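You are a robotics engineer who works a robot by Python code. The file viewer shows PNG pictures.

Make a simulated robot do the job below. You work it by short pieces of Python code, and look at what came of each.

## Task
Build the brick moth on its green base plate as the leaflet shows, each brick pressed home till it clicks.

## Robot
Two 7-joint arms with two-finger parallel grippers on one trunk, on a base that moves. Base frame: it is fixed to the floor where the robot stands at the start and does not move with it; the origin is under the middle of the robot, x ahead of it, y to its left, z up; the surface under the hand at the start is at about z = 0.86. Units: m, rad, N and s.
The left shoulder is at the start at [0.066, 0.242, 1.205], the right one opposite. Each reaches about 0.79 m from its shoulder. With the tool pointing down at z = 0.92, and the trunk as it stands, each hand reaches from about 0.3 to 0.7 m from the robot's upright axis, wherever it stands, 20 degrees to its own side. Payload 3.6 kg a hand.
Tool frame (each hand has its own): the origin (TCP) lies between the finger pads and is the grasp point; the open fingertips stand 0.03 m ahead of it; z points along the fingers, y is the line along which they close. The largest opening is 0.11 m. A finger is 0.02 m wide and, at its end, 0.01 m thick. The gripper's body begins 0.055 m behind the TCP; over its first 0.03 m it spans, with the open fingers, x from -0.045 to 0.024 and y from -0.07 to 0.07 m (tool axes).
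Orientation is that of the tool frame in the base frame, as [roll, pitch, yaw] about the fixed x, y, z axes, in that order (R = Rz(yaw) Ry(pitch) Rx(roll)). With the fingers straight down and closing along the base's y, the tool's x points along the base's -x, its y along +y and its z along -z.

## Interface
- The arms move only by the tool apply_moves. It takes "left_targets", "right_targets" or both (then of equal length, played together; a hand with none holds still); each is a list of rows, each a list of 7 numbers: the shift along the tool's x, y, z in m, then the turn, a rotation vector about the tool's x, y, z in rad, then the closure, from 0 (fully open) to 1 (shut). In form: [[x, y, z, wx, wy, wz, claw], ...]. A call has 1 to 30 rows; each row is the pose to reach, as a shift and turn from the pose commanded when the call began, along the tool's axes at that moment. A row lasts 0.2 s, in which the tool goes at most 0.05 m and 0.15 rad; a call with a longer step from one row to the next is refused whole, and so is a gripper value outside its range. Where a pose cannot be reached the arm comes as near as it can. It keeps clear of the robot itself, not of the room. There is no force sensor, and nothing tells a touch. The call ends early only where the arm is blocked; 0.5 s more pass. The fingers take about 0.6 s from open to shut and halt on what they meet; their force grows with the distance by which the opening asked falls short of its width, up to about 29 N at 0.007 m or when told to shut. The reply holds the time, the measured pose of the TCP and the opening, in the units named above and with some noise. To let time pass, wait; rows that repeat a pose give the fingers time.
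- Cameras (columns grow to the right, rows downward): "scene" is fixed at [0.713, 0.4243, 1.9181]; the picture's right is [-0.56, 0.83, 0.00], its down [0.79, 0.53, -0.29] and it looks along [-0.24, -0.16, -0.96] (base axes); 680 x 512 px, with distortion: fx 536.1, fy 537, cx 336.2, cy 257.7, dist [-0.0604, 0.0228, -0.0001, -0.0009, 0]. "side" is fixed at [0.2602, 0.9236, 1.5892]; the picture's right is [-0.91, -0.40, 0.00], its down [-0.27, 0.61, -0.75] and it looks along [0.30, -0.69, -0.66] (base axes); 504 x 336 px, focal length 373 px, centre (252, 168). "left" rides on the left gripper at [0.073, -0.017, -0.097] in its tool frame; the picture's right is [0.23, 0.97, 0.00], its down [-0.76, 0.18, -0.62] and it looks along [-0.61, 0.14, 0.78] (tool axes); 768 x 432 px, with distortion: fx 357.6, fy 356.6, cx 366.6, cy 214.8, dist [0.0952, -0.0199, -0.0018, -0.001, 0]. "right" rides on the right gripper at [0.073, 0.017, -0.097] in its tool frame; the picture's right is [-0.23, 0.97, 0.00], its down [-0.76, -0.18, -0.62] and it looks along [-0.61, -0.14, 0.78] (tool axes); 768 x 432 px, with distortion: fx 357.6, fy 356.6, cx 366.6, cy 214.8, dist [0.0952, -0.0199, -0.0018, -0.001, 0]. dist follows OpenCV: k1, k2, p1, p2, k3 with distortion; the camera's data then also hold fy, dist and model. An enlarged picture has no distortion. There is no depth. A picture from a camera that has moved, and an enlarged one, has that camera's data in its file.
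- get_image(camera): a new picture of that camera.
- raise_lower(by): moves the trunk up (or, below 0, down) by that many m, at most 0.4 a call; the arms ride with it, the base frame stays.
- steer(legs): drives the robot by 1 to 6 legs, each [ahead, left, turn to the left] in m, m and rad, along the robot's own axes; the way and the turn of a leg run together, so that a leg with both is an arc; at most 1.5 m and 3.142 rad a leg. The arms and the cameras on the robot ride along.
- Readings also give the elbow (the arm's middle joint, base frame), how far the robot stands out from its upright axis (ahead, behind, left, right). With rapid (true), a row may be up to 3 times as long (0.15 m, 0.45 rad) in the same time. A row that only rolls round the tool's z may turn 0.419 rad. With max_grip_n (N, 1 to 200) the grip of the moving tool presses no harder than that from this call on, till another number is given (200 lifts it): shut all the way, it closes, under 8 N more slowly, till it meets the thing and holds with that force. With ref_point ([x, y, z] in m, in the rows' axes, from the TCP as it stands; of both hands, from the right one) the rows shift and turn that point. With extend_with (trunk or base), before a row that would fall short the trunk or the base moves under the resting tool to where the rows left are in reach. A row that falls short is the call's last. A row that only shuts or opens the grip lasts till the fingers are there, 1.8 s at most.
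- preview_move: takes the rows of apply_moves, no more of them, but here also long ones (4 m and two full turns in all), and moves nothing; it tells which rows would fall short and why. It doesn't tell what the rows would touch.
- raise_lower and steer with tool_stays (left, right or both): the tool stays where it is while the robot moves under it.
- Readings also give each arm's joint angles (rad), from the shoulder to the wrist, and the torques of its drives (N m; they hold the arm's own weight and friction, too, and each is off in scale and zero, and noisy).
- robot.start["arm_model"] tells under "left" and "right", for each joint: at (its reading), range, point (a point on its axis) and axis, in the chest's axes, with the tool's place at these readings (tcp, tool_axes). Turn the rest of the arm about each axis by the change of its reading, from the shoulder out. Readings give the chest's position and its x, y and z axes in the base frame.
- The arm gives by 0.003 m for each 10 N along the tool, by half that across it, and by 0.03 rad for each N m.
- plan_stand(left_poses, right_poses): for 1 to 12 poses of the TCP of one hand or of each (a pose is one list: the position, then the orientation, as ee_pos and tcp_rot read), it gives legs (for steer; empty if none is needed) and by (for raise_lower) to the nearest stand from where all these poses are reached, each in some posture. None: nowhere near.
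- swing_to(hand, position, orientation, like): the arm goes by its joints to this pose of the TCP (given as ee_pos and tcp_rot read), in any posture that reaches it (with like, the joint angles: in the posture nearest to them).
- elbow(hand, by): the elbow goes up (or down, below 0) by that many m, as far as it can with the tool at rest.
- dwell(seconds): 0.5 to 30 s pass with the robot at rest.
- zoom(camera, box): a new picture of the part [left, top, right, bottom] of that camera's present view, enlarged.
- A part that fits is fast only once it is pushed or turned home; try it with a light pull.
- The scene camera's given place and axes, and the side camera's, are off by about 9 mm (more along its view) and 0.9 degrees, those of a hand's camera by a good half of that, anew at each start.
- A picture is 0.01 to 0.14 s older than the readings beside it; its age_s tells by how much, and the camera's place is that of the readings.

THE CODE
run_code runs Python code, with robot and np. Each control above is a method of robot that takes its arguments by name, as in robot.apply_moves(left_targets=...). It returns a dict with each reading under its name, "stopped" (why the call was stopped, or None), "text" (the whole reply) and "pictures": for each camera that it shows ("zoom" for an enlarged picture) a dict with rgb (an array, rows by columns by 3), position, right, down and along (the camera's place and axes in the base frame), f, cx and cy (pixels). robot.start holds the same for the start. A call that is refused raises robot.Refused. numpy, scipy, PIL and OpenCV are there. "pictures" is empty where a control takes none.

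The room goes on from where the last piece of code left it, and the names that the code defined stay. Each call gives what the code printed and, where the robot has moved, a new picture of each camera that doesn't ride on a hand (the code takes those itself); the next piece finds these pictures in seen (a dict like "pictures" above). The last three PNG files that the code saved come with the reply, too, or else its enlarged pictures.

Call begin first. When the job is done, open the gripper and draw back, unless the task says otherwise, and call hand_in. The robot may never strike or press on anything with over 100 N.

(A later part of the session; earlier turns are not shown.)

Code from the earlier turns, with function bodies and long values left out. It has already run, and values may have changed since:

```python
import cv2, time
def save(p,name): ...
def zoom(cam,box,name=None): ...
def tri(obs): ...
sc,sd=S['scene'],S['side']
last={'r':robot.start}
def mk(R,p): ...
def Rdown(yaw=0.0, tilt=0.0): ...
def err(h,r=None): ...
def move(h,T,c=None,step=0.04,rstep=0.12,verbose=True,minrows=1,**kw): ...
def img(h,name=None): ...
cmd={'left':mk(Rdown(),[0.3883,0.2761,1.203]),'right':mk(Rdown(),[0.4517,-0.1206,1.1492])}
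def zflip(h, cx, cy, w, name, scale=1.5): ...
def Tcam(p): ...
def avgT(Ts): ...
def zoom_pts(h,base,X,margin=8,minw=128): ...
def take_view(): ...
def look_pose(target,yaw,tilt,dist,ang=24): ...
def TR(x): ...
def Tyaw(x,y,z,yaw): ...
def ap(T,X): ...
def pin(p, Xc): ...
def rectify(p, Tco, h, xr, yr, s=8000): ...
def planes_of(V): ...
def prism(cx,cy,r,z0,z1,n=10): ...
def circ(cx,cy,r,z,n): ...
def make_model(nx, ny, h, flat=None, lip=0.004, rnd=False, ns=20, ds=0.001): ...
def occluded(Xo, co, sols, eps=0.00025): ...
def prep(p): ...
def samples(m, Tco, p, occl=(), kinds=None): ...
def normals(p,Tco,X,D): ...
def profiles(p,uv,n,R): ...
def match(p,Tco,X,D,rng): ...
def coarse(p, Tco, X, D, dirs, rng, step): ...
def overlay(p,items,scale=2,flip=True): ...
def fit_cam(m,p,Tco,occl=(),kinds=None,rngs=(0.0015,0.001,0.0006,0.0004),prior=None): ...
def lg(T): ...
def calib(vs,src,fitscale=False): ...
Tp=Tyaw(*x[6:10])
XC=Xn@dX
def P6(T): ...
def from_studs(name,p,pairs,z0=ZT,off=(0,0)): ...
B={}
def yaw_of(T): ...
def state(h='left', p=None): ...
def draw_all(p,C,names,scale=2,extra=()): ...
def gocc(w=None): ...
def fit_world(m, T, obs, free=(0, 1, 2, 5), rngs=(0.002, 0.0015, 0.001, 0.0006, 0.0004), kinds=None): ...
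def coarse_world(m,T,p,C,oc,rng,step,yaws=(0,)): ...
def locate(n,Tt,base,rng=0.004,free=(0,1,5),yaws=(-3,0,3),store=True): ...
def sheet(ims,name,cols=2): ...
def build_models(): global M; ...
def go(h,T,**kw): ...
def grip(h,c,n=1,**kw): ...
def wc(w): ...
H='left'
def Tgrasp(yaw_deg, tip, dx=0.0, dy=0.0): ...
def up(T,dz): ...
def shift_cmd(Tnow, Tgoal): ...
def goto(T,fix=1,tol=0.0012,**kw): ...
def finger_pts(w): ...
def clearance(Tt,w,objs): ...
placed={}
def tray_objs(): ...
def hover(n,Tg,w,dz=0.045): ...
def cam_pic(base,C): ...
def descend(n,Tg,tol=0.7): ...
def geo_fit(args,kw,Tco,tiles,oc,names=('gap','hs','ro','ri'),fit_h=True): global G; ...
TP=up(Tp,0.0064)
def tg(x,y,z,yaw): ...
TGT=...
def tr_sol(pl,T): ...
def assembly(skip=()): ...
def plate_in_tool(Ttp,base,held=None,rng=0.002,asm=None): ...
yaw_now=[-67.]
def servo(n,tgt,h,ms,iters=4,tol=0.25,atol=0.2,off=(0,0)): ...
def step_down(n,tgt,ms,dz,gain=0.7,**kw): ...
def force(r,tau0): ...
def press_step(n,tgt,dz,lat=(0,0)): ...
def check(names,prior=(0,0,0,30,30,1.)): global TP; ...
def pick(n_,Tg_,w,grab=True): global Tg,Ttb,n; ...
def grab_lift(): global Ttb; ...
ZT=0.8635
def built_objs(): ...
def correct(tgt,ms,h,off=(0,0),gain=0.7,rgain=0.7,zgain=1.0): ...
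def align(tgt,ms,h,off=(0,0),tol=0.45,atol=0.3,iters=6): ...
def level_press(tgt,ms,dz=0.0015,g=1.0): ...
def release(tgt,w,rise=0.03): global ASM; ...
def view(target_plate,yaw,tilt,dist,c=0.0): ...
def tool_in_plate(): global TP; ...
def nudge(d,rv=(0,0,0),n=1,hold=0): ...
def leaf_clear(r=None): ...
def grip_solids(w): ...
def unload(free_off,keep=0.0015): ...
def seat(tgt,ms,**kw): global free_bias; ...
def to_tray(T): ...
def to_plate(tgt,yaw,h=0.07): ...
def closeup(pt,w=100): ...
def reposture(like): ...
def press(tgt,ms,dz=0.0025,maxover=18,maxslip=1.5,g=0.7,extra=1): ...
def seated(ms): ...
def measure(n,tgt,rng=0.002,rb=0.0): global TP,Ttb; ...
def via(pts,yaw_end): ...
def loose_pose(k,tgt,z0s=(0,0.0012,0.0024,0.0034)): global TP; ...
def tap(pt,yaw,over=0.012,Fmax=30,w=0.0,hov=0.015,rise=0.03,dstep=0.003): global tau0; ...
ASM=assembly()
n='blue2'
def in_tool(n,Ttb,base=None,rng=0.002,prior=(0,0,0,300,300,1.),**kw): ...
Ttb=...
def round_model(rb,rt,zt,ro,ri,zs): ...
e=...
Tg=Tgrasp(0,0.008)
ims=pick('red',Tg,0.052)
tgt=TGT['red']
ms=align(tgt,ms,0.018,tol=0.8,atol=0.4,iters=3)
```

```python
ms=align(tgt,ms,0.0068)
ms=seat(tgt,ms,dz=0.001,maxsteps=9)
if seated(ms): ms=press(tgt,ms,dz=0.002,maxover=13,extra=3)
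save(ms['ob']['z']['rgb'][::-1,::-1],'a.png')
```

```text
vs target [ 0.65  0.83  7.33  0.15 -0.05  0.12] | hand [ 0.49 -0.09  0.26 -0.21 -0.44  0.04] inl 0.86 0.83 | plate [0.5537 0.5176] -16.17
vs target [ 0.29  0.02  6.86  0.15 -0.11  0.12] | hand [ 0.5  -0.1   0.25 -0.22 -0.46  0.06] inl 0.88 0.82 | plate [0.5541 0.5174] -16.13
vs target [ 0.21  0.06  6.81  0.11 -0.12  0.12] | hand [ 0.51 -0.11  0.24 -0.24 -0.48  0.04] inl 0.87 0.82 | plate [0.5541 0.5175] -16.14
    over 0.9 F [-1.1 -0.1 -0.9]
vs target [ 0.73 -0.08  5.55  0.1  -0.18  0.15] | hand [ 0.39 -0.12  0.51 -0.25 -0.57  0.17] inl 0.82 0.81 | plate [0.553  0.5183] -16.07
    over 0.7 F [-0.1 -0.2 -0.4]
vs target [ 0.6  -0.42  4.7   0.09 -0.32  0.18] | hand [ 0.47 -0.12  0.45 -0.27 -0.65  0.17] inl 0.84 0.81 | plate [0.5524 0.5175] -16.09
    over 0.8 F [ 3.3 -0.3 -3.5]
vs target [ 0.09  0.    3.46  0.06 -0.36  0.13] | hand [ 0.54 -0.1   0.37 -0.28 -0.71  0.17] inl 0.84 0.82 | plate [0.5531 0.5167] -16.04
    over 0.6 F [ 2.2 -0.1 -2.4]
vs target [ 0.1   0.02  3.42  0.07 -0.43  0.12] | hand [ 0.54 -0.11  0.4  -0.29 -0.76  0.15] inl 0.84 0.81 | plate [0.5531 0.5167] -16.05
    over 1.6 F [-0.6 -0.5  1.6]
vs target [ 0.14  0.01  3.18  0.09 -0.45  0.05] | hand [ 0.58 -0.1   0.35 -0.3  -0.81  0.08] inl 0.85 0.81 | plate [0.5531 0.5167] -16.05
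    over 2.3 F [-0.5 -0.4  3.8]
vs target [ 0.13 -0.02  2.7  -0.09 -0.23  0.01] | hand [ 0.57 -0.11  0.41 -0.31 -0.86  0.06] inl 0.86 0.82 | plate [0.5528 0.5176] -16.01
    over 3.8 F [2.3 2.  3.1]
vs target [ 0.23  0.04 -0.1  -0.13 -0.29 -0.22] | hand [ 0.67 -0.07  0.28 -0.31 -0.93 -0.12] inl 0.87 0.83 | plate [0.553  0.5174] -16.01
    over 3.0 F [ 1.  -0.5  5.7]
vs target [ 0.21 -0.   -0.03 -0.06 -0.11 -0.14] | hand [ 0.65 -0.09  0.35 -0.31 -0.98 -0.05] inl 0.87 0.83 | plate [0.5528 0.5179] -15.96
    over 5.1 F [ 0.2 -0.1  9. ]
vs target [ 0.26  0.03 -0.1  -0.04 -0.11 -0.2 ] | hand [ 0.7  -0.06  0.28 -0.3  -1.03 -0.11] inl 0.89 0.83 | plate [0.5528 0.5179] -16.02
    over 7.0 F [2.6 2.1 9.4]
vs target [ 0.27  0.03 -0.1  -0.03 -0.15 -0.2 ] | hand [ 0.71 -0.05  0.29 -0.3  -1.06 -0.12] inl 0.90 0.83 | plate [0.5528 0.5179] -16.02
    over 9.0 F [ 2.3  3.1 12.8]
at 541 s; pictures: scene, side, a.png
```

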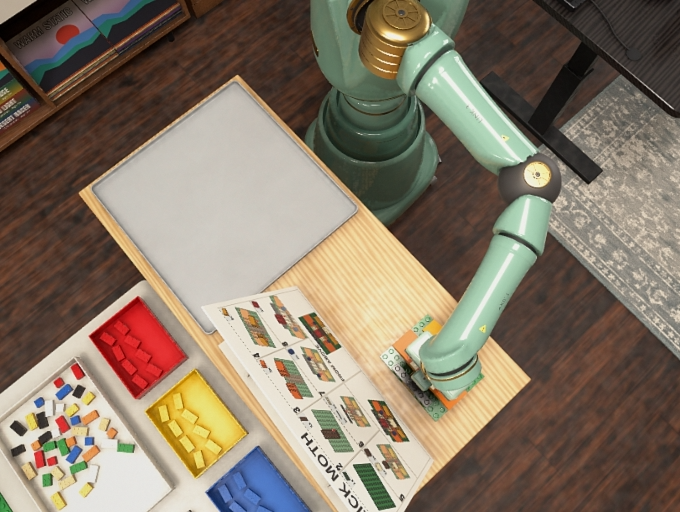

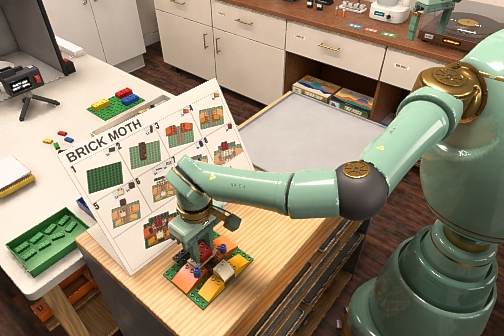

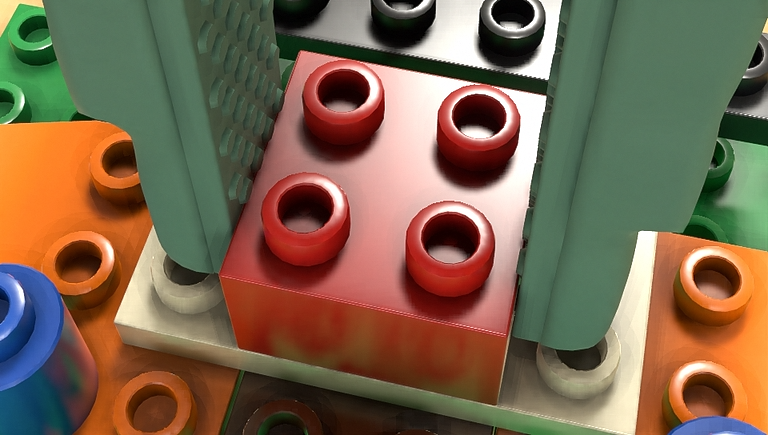

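```python
release(tgt,0.042,0.05)
go(H,mk(cmd[H][:3,:3],[0.52,0.53,1.02]),c=0.0,verbose=False)
def survey():
    global TP
    V=[];pics=[]
    for yaw,tilt,dist in[(-75,18,0.25),(0,24,0.25),(65,20,0.25)]:
        T=look_pose(ap(TP,[0.005,0,0.02]),yaw_of(TP)+yaw,tilt,dist)
        go(H,up(T,0.01),c=0.0,verbose=False); print(yaw,T[:3,3],leaf_clear())
        Tt,base=state(); Ttp,op=plate_in_tool(np.linalg.inv(Tt)@TP,base,None,0.002); Ttp,op=plate_in_tool(Ttp,base,None,0); TP=Tt@Ttp
        bb=cam_pic(base,XC); C=np.linalg.inv(Ttp)@XC
        zz={k:zoom_pts(H,bb,ap(Ttp@placed[k],M[k]['box']),margin=6) for k in placed}
        V.append((C,zz,gocc())); pics.append(zoom_pts(H,bb,ap(Ttp,ASM['box']),margin=6)['rgb'][::-1,::-1])
    for k in placed:
        sols=assembly(skip=[k])['sol']; obs=[(zz[k],C,oc+[(np.linalg.inv(C),sols)]) for C,zz,oc in V]
        T,o=fit_world(M[k],placed[k],obs,free=range(5) if M[k]['rnd'] else range(6),rngs=(0.001,0.0007,0.0005,0.0003))
        E=np.linalg.inv(placed[k])@T; cz=ap(E,M[k]['box'][M[k]['box'][:,2]==0])[:,2]*1000
        print('%-8s'%k,lg(E).round(2),'corner heights',cz.round(2),'inl %.2f'%o['inl'],o['n'])
    return pics
pics=survey()
for im,nm in zip(pics,'abc'): save(cv2.resize(im,None,fx=1.8,fy=1.8,interpolation=cv2.INTER_CUBIC),nm+'.png')
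```

```text
unloaded F [0.8 1.  4.6]
width 0.0423 None
-75 [0.5509 0.5837 1.0008] {'fore': 246, 'wrist': 197, 'cam': 236, 'body': 156}
0 [0.4808 0.5317 0.9935] {'fore': 335, 'wrist': 263, 'cam': 325, 'body': 246}
65 [0.5168 0.4582 0.9987] {'fore': 244, 'wrist': 194, 'cam': 217, 'body': 151}
brown6   [-0.29  0.18  0.09  0.42  0.48 -0.15] corner heights [ 0.37  0.6  -0.42 -0.19] inl 0.89 1031
or1      [-0.02  0.02  0.04  0.09 -0.04  0.  ] corner heights [-0.02  0.06  0.03  0.1 ] inl 0.83 1082
or2      [ 0.05 -0.06  0.03 -0.17 -0.08  0.02] corner heights [ 0.05 -0.09  0.14  0.  ] inl 0.81 1115
y2       [0.02 0.06 0.04 0.01 0.03 0.07] corner heights [0.05 0.06 0.03 0.03] inl 0.85 652
y1       [-0.13 -0.01  0.06 -0.12  0.1  -0.09] corner heights [ 0.13  0.06  0.05 -0.02] inl 0.89 690
white_s  [-0.05  0.06  0.05  0.25  0.1   0.01] corner heights [ 0.01  0.15 -0.04  0.09] inl 0.86 1060
brown2   [ 0.66  0.13  0.43  0.08 -1.73 -0.21] corner heights [-0.07 -0.03  0.88  0.93] inl 0.91 207
black    [ 0.03  0.1   0.08 -0.2  -0.06  0.07] corner heights [ 0.25 -0.09  0.26 -0.08] inl 0.86 1820
white_p  [ 0.03  0.03  0.07  0.02  0.18 -0.06] corner heights [0.11 0.14 0.01 0.04] inl 0.88 1079
blue2    [-0.02  0.08  0.11  0.05 -0.08  0.  ] corner heights [0.09 0.11 0.11 0.13] inl 0.85 565
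blue1    [-0.04  0.08  0.16  0.15 -0.18 -0.  ] corner heights [0.11 0.15 0.16 0.2 ] inl 0.80 564
red      [ 0.07  0.03  0.17  0.02 -0.06 -0.18] corner heights [0.15 0.16 0.18 0.19] inl 0.88 1337
at 553 s; pictures: scene, side, a.png, b.png, c.png
```

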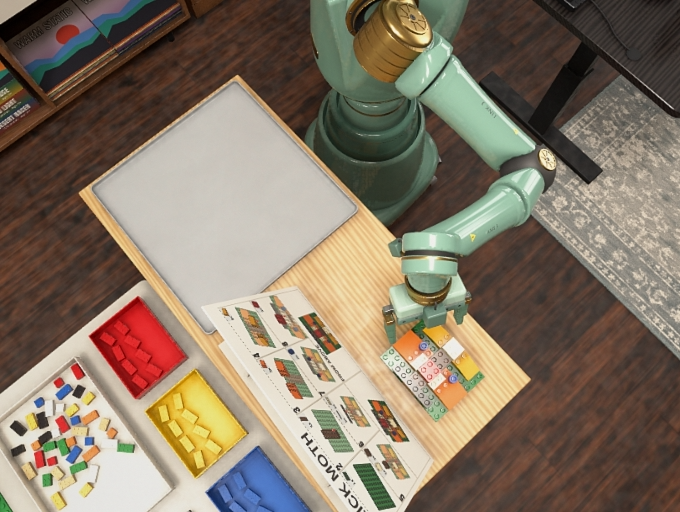

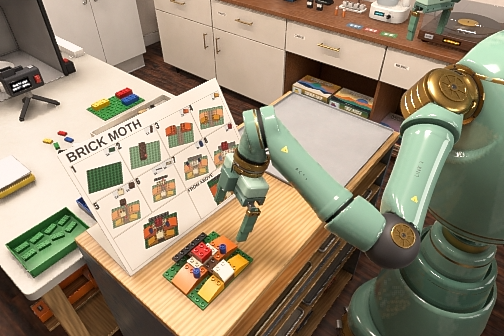

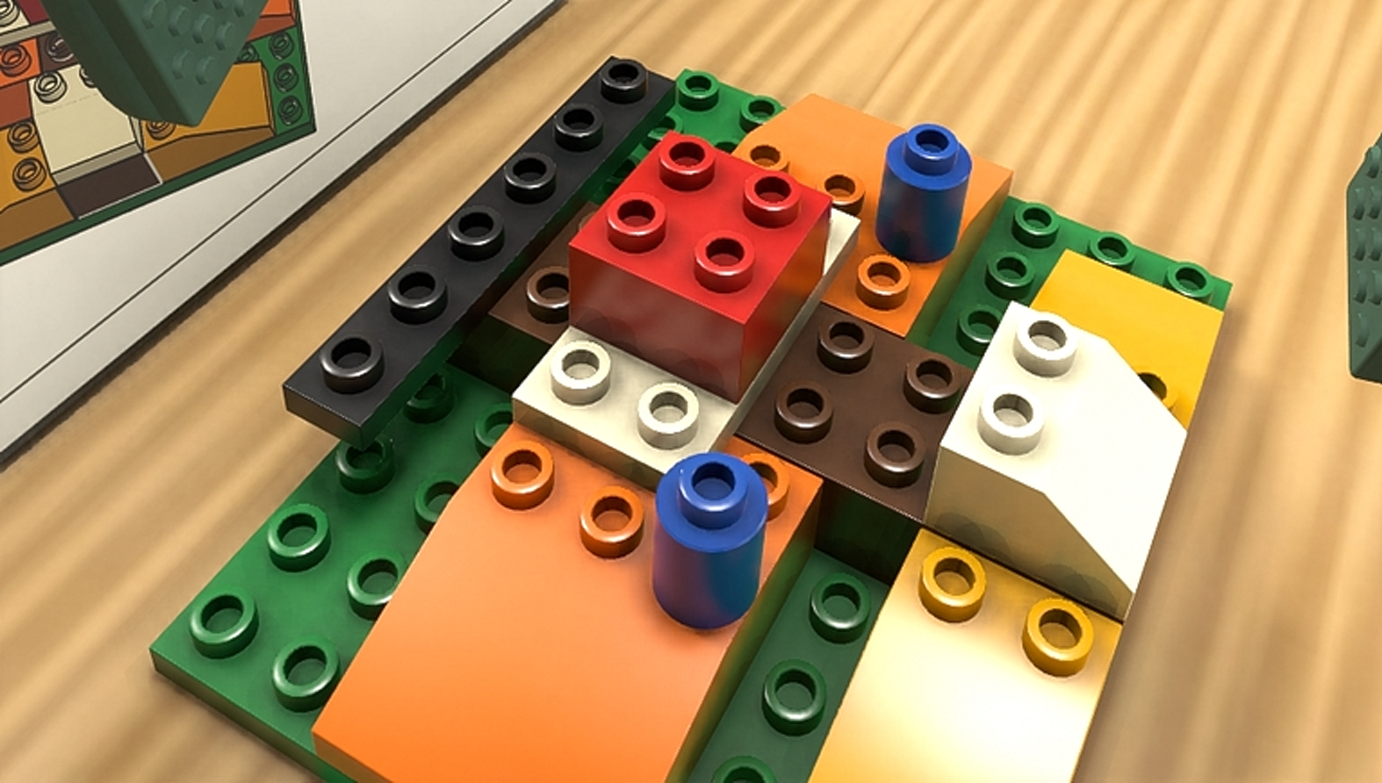

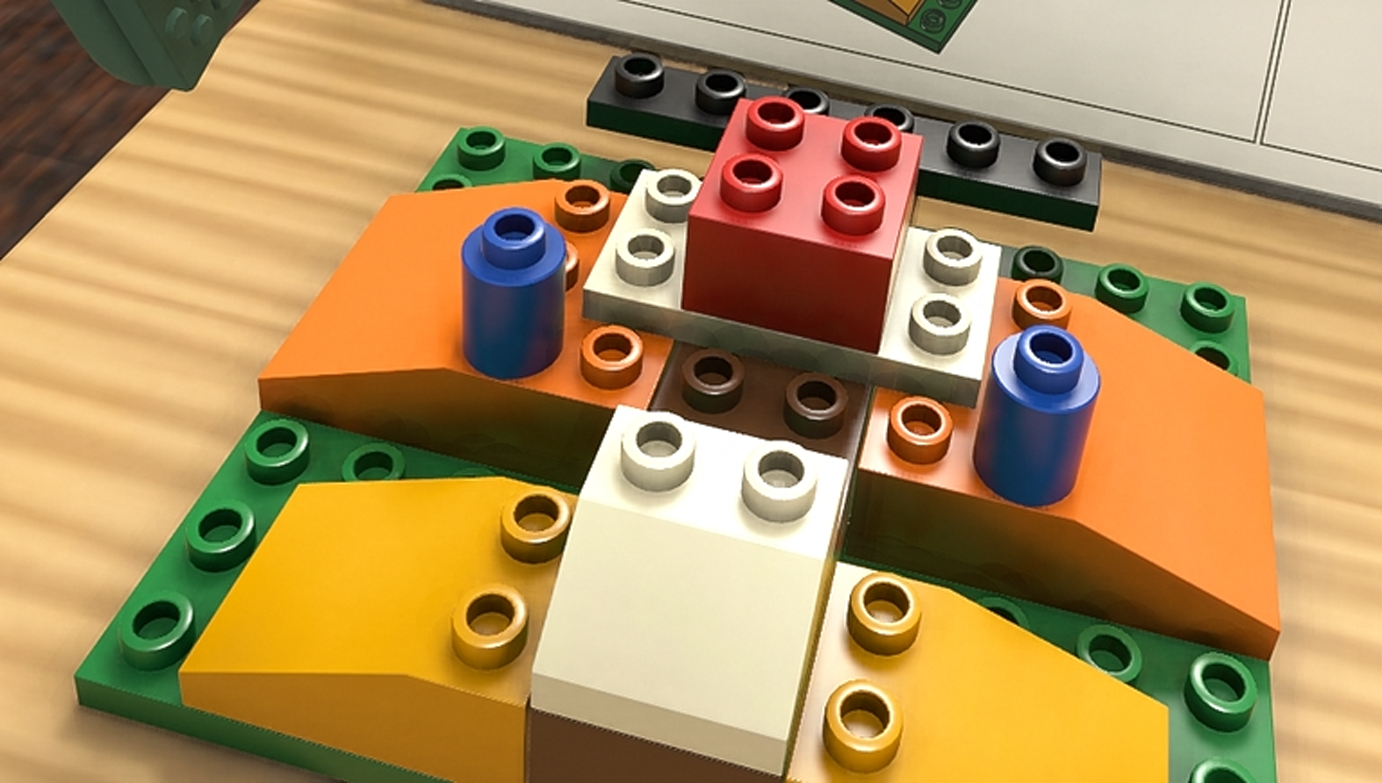

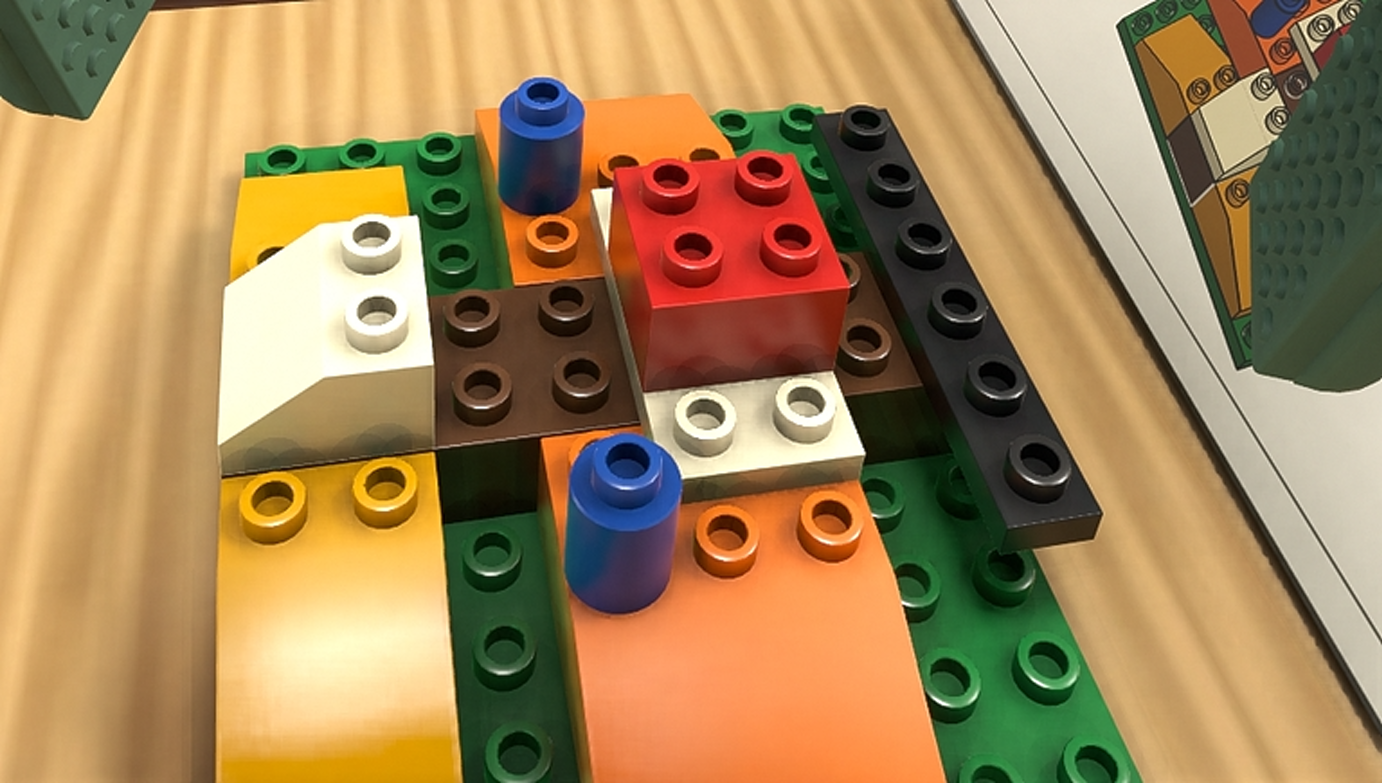

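```python
go(H,up(cmd[H],0.05),verbose=False)
r=go(H,mk(Rdown(np.radians(-20)),[0.42,0.36,1.13]),c=0.0); print(r['left_elbow'],r['left_gripper_width'],r['right_gripper_width'],leaf_clear())
robot.dwell(seconds=2)
now=robot.get_image(camera='scene')['pictures']['scene']['rgb']
save(np.hstack([sc['rgb'],now]),'a.png')
z=zoom('scene',[365,300,495,430]); save(z,'b.png')
zoom('side',[150,215,270,315],'c.png'); print('plate',TP[:3,3],yaw_of(TP),'start',Tp[:3,3],yaw_of(Tp))
```

```text
left pos [0.4202 0.3593 1.1308] err mm [ 0.2 -0.7  0.8] deg [0.05 0.04 0.14] w 0.1099 stopped: None
[0.1736, 0.485, 1.232] 0.1099 0.11 {'fore': 344, 'wrist': 298, 'cam': 359, 'body': 284}
plate [0.5528 0.5188 0.8668] -15.91820679100825 start [0.5537 0.5147 0.8598] -14.44645994355944
at 559 s; pictures: scene, side, a.png, b.png, c.png
```

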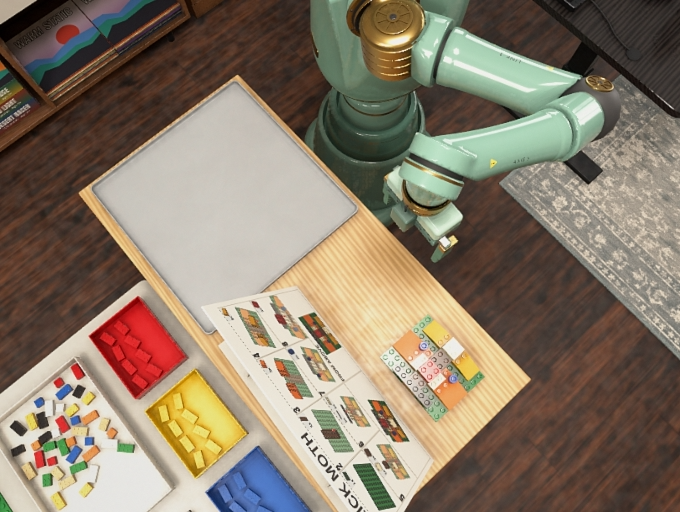

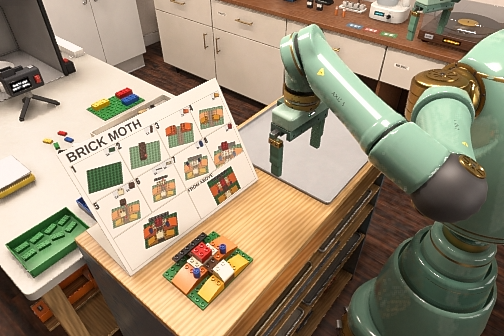

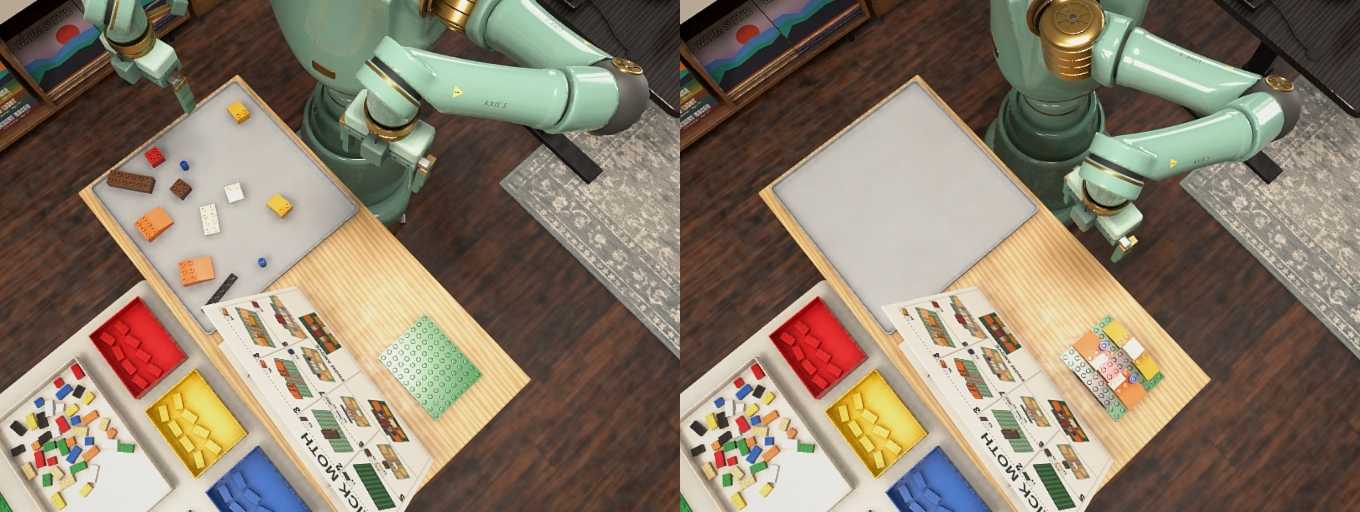

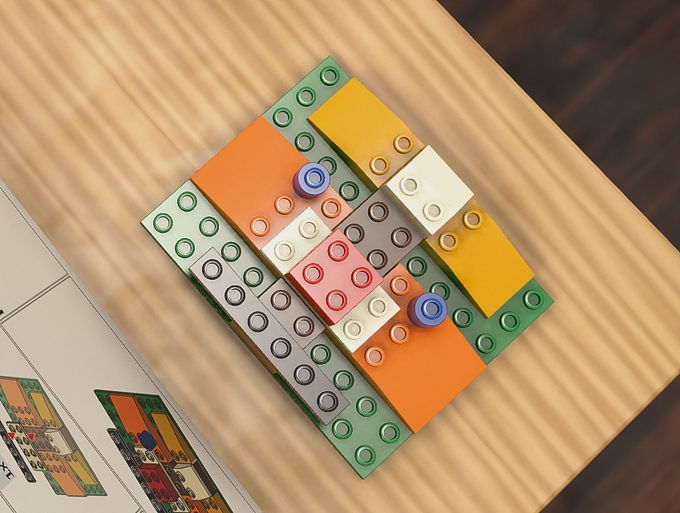

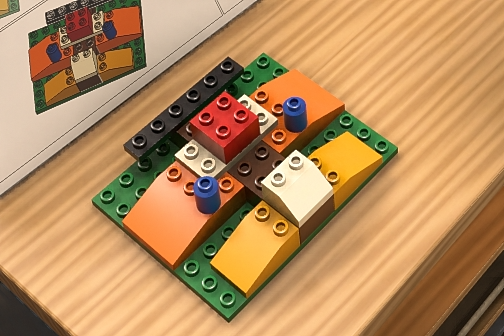

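Request:
hand_in()

```text
Handed in.
```

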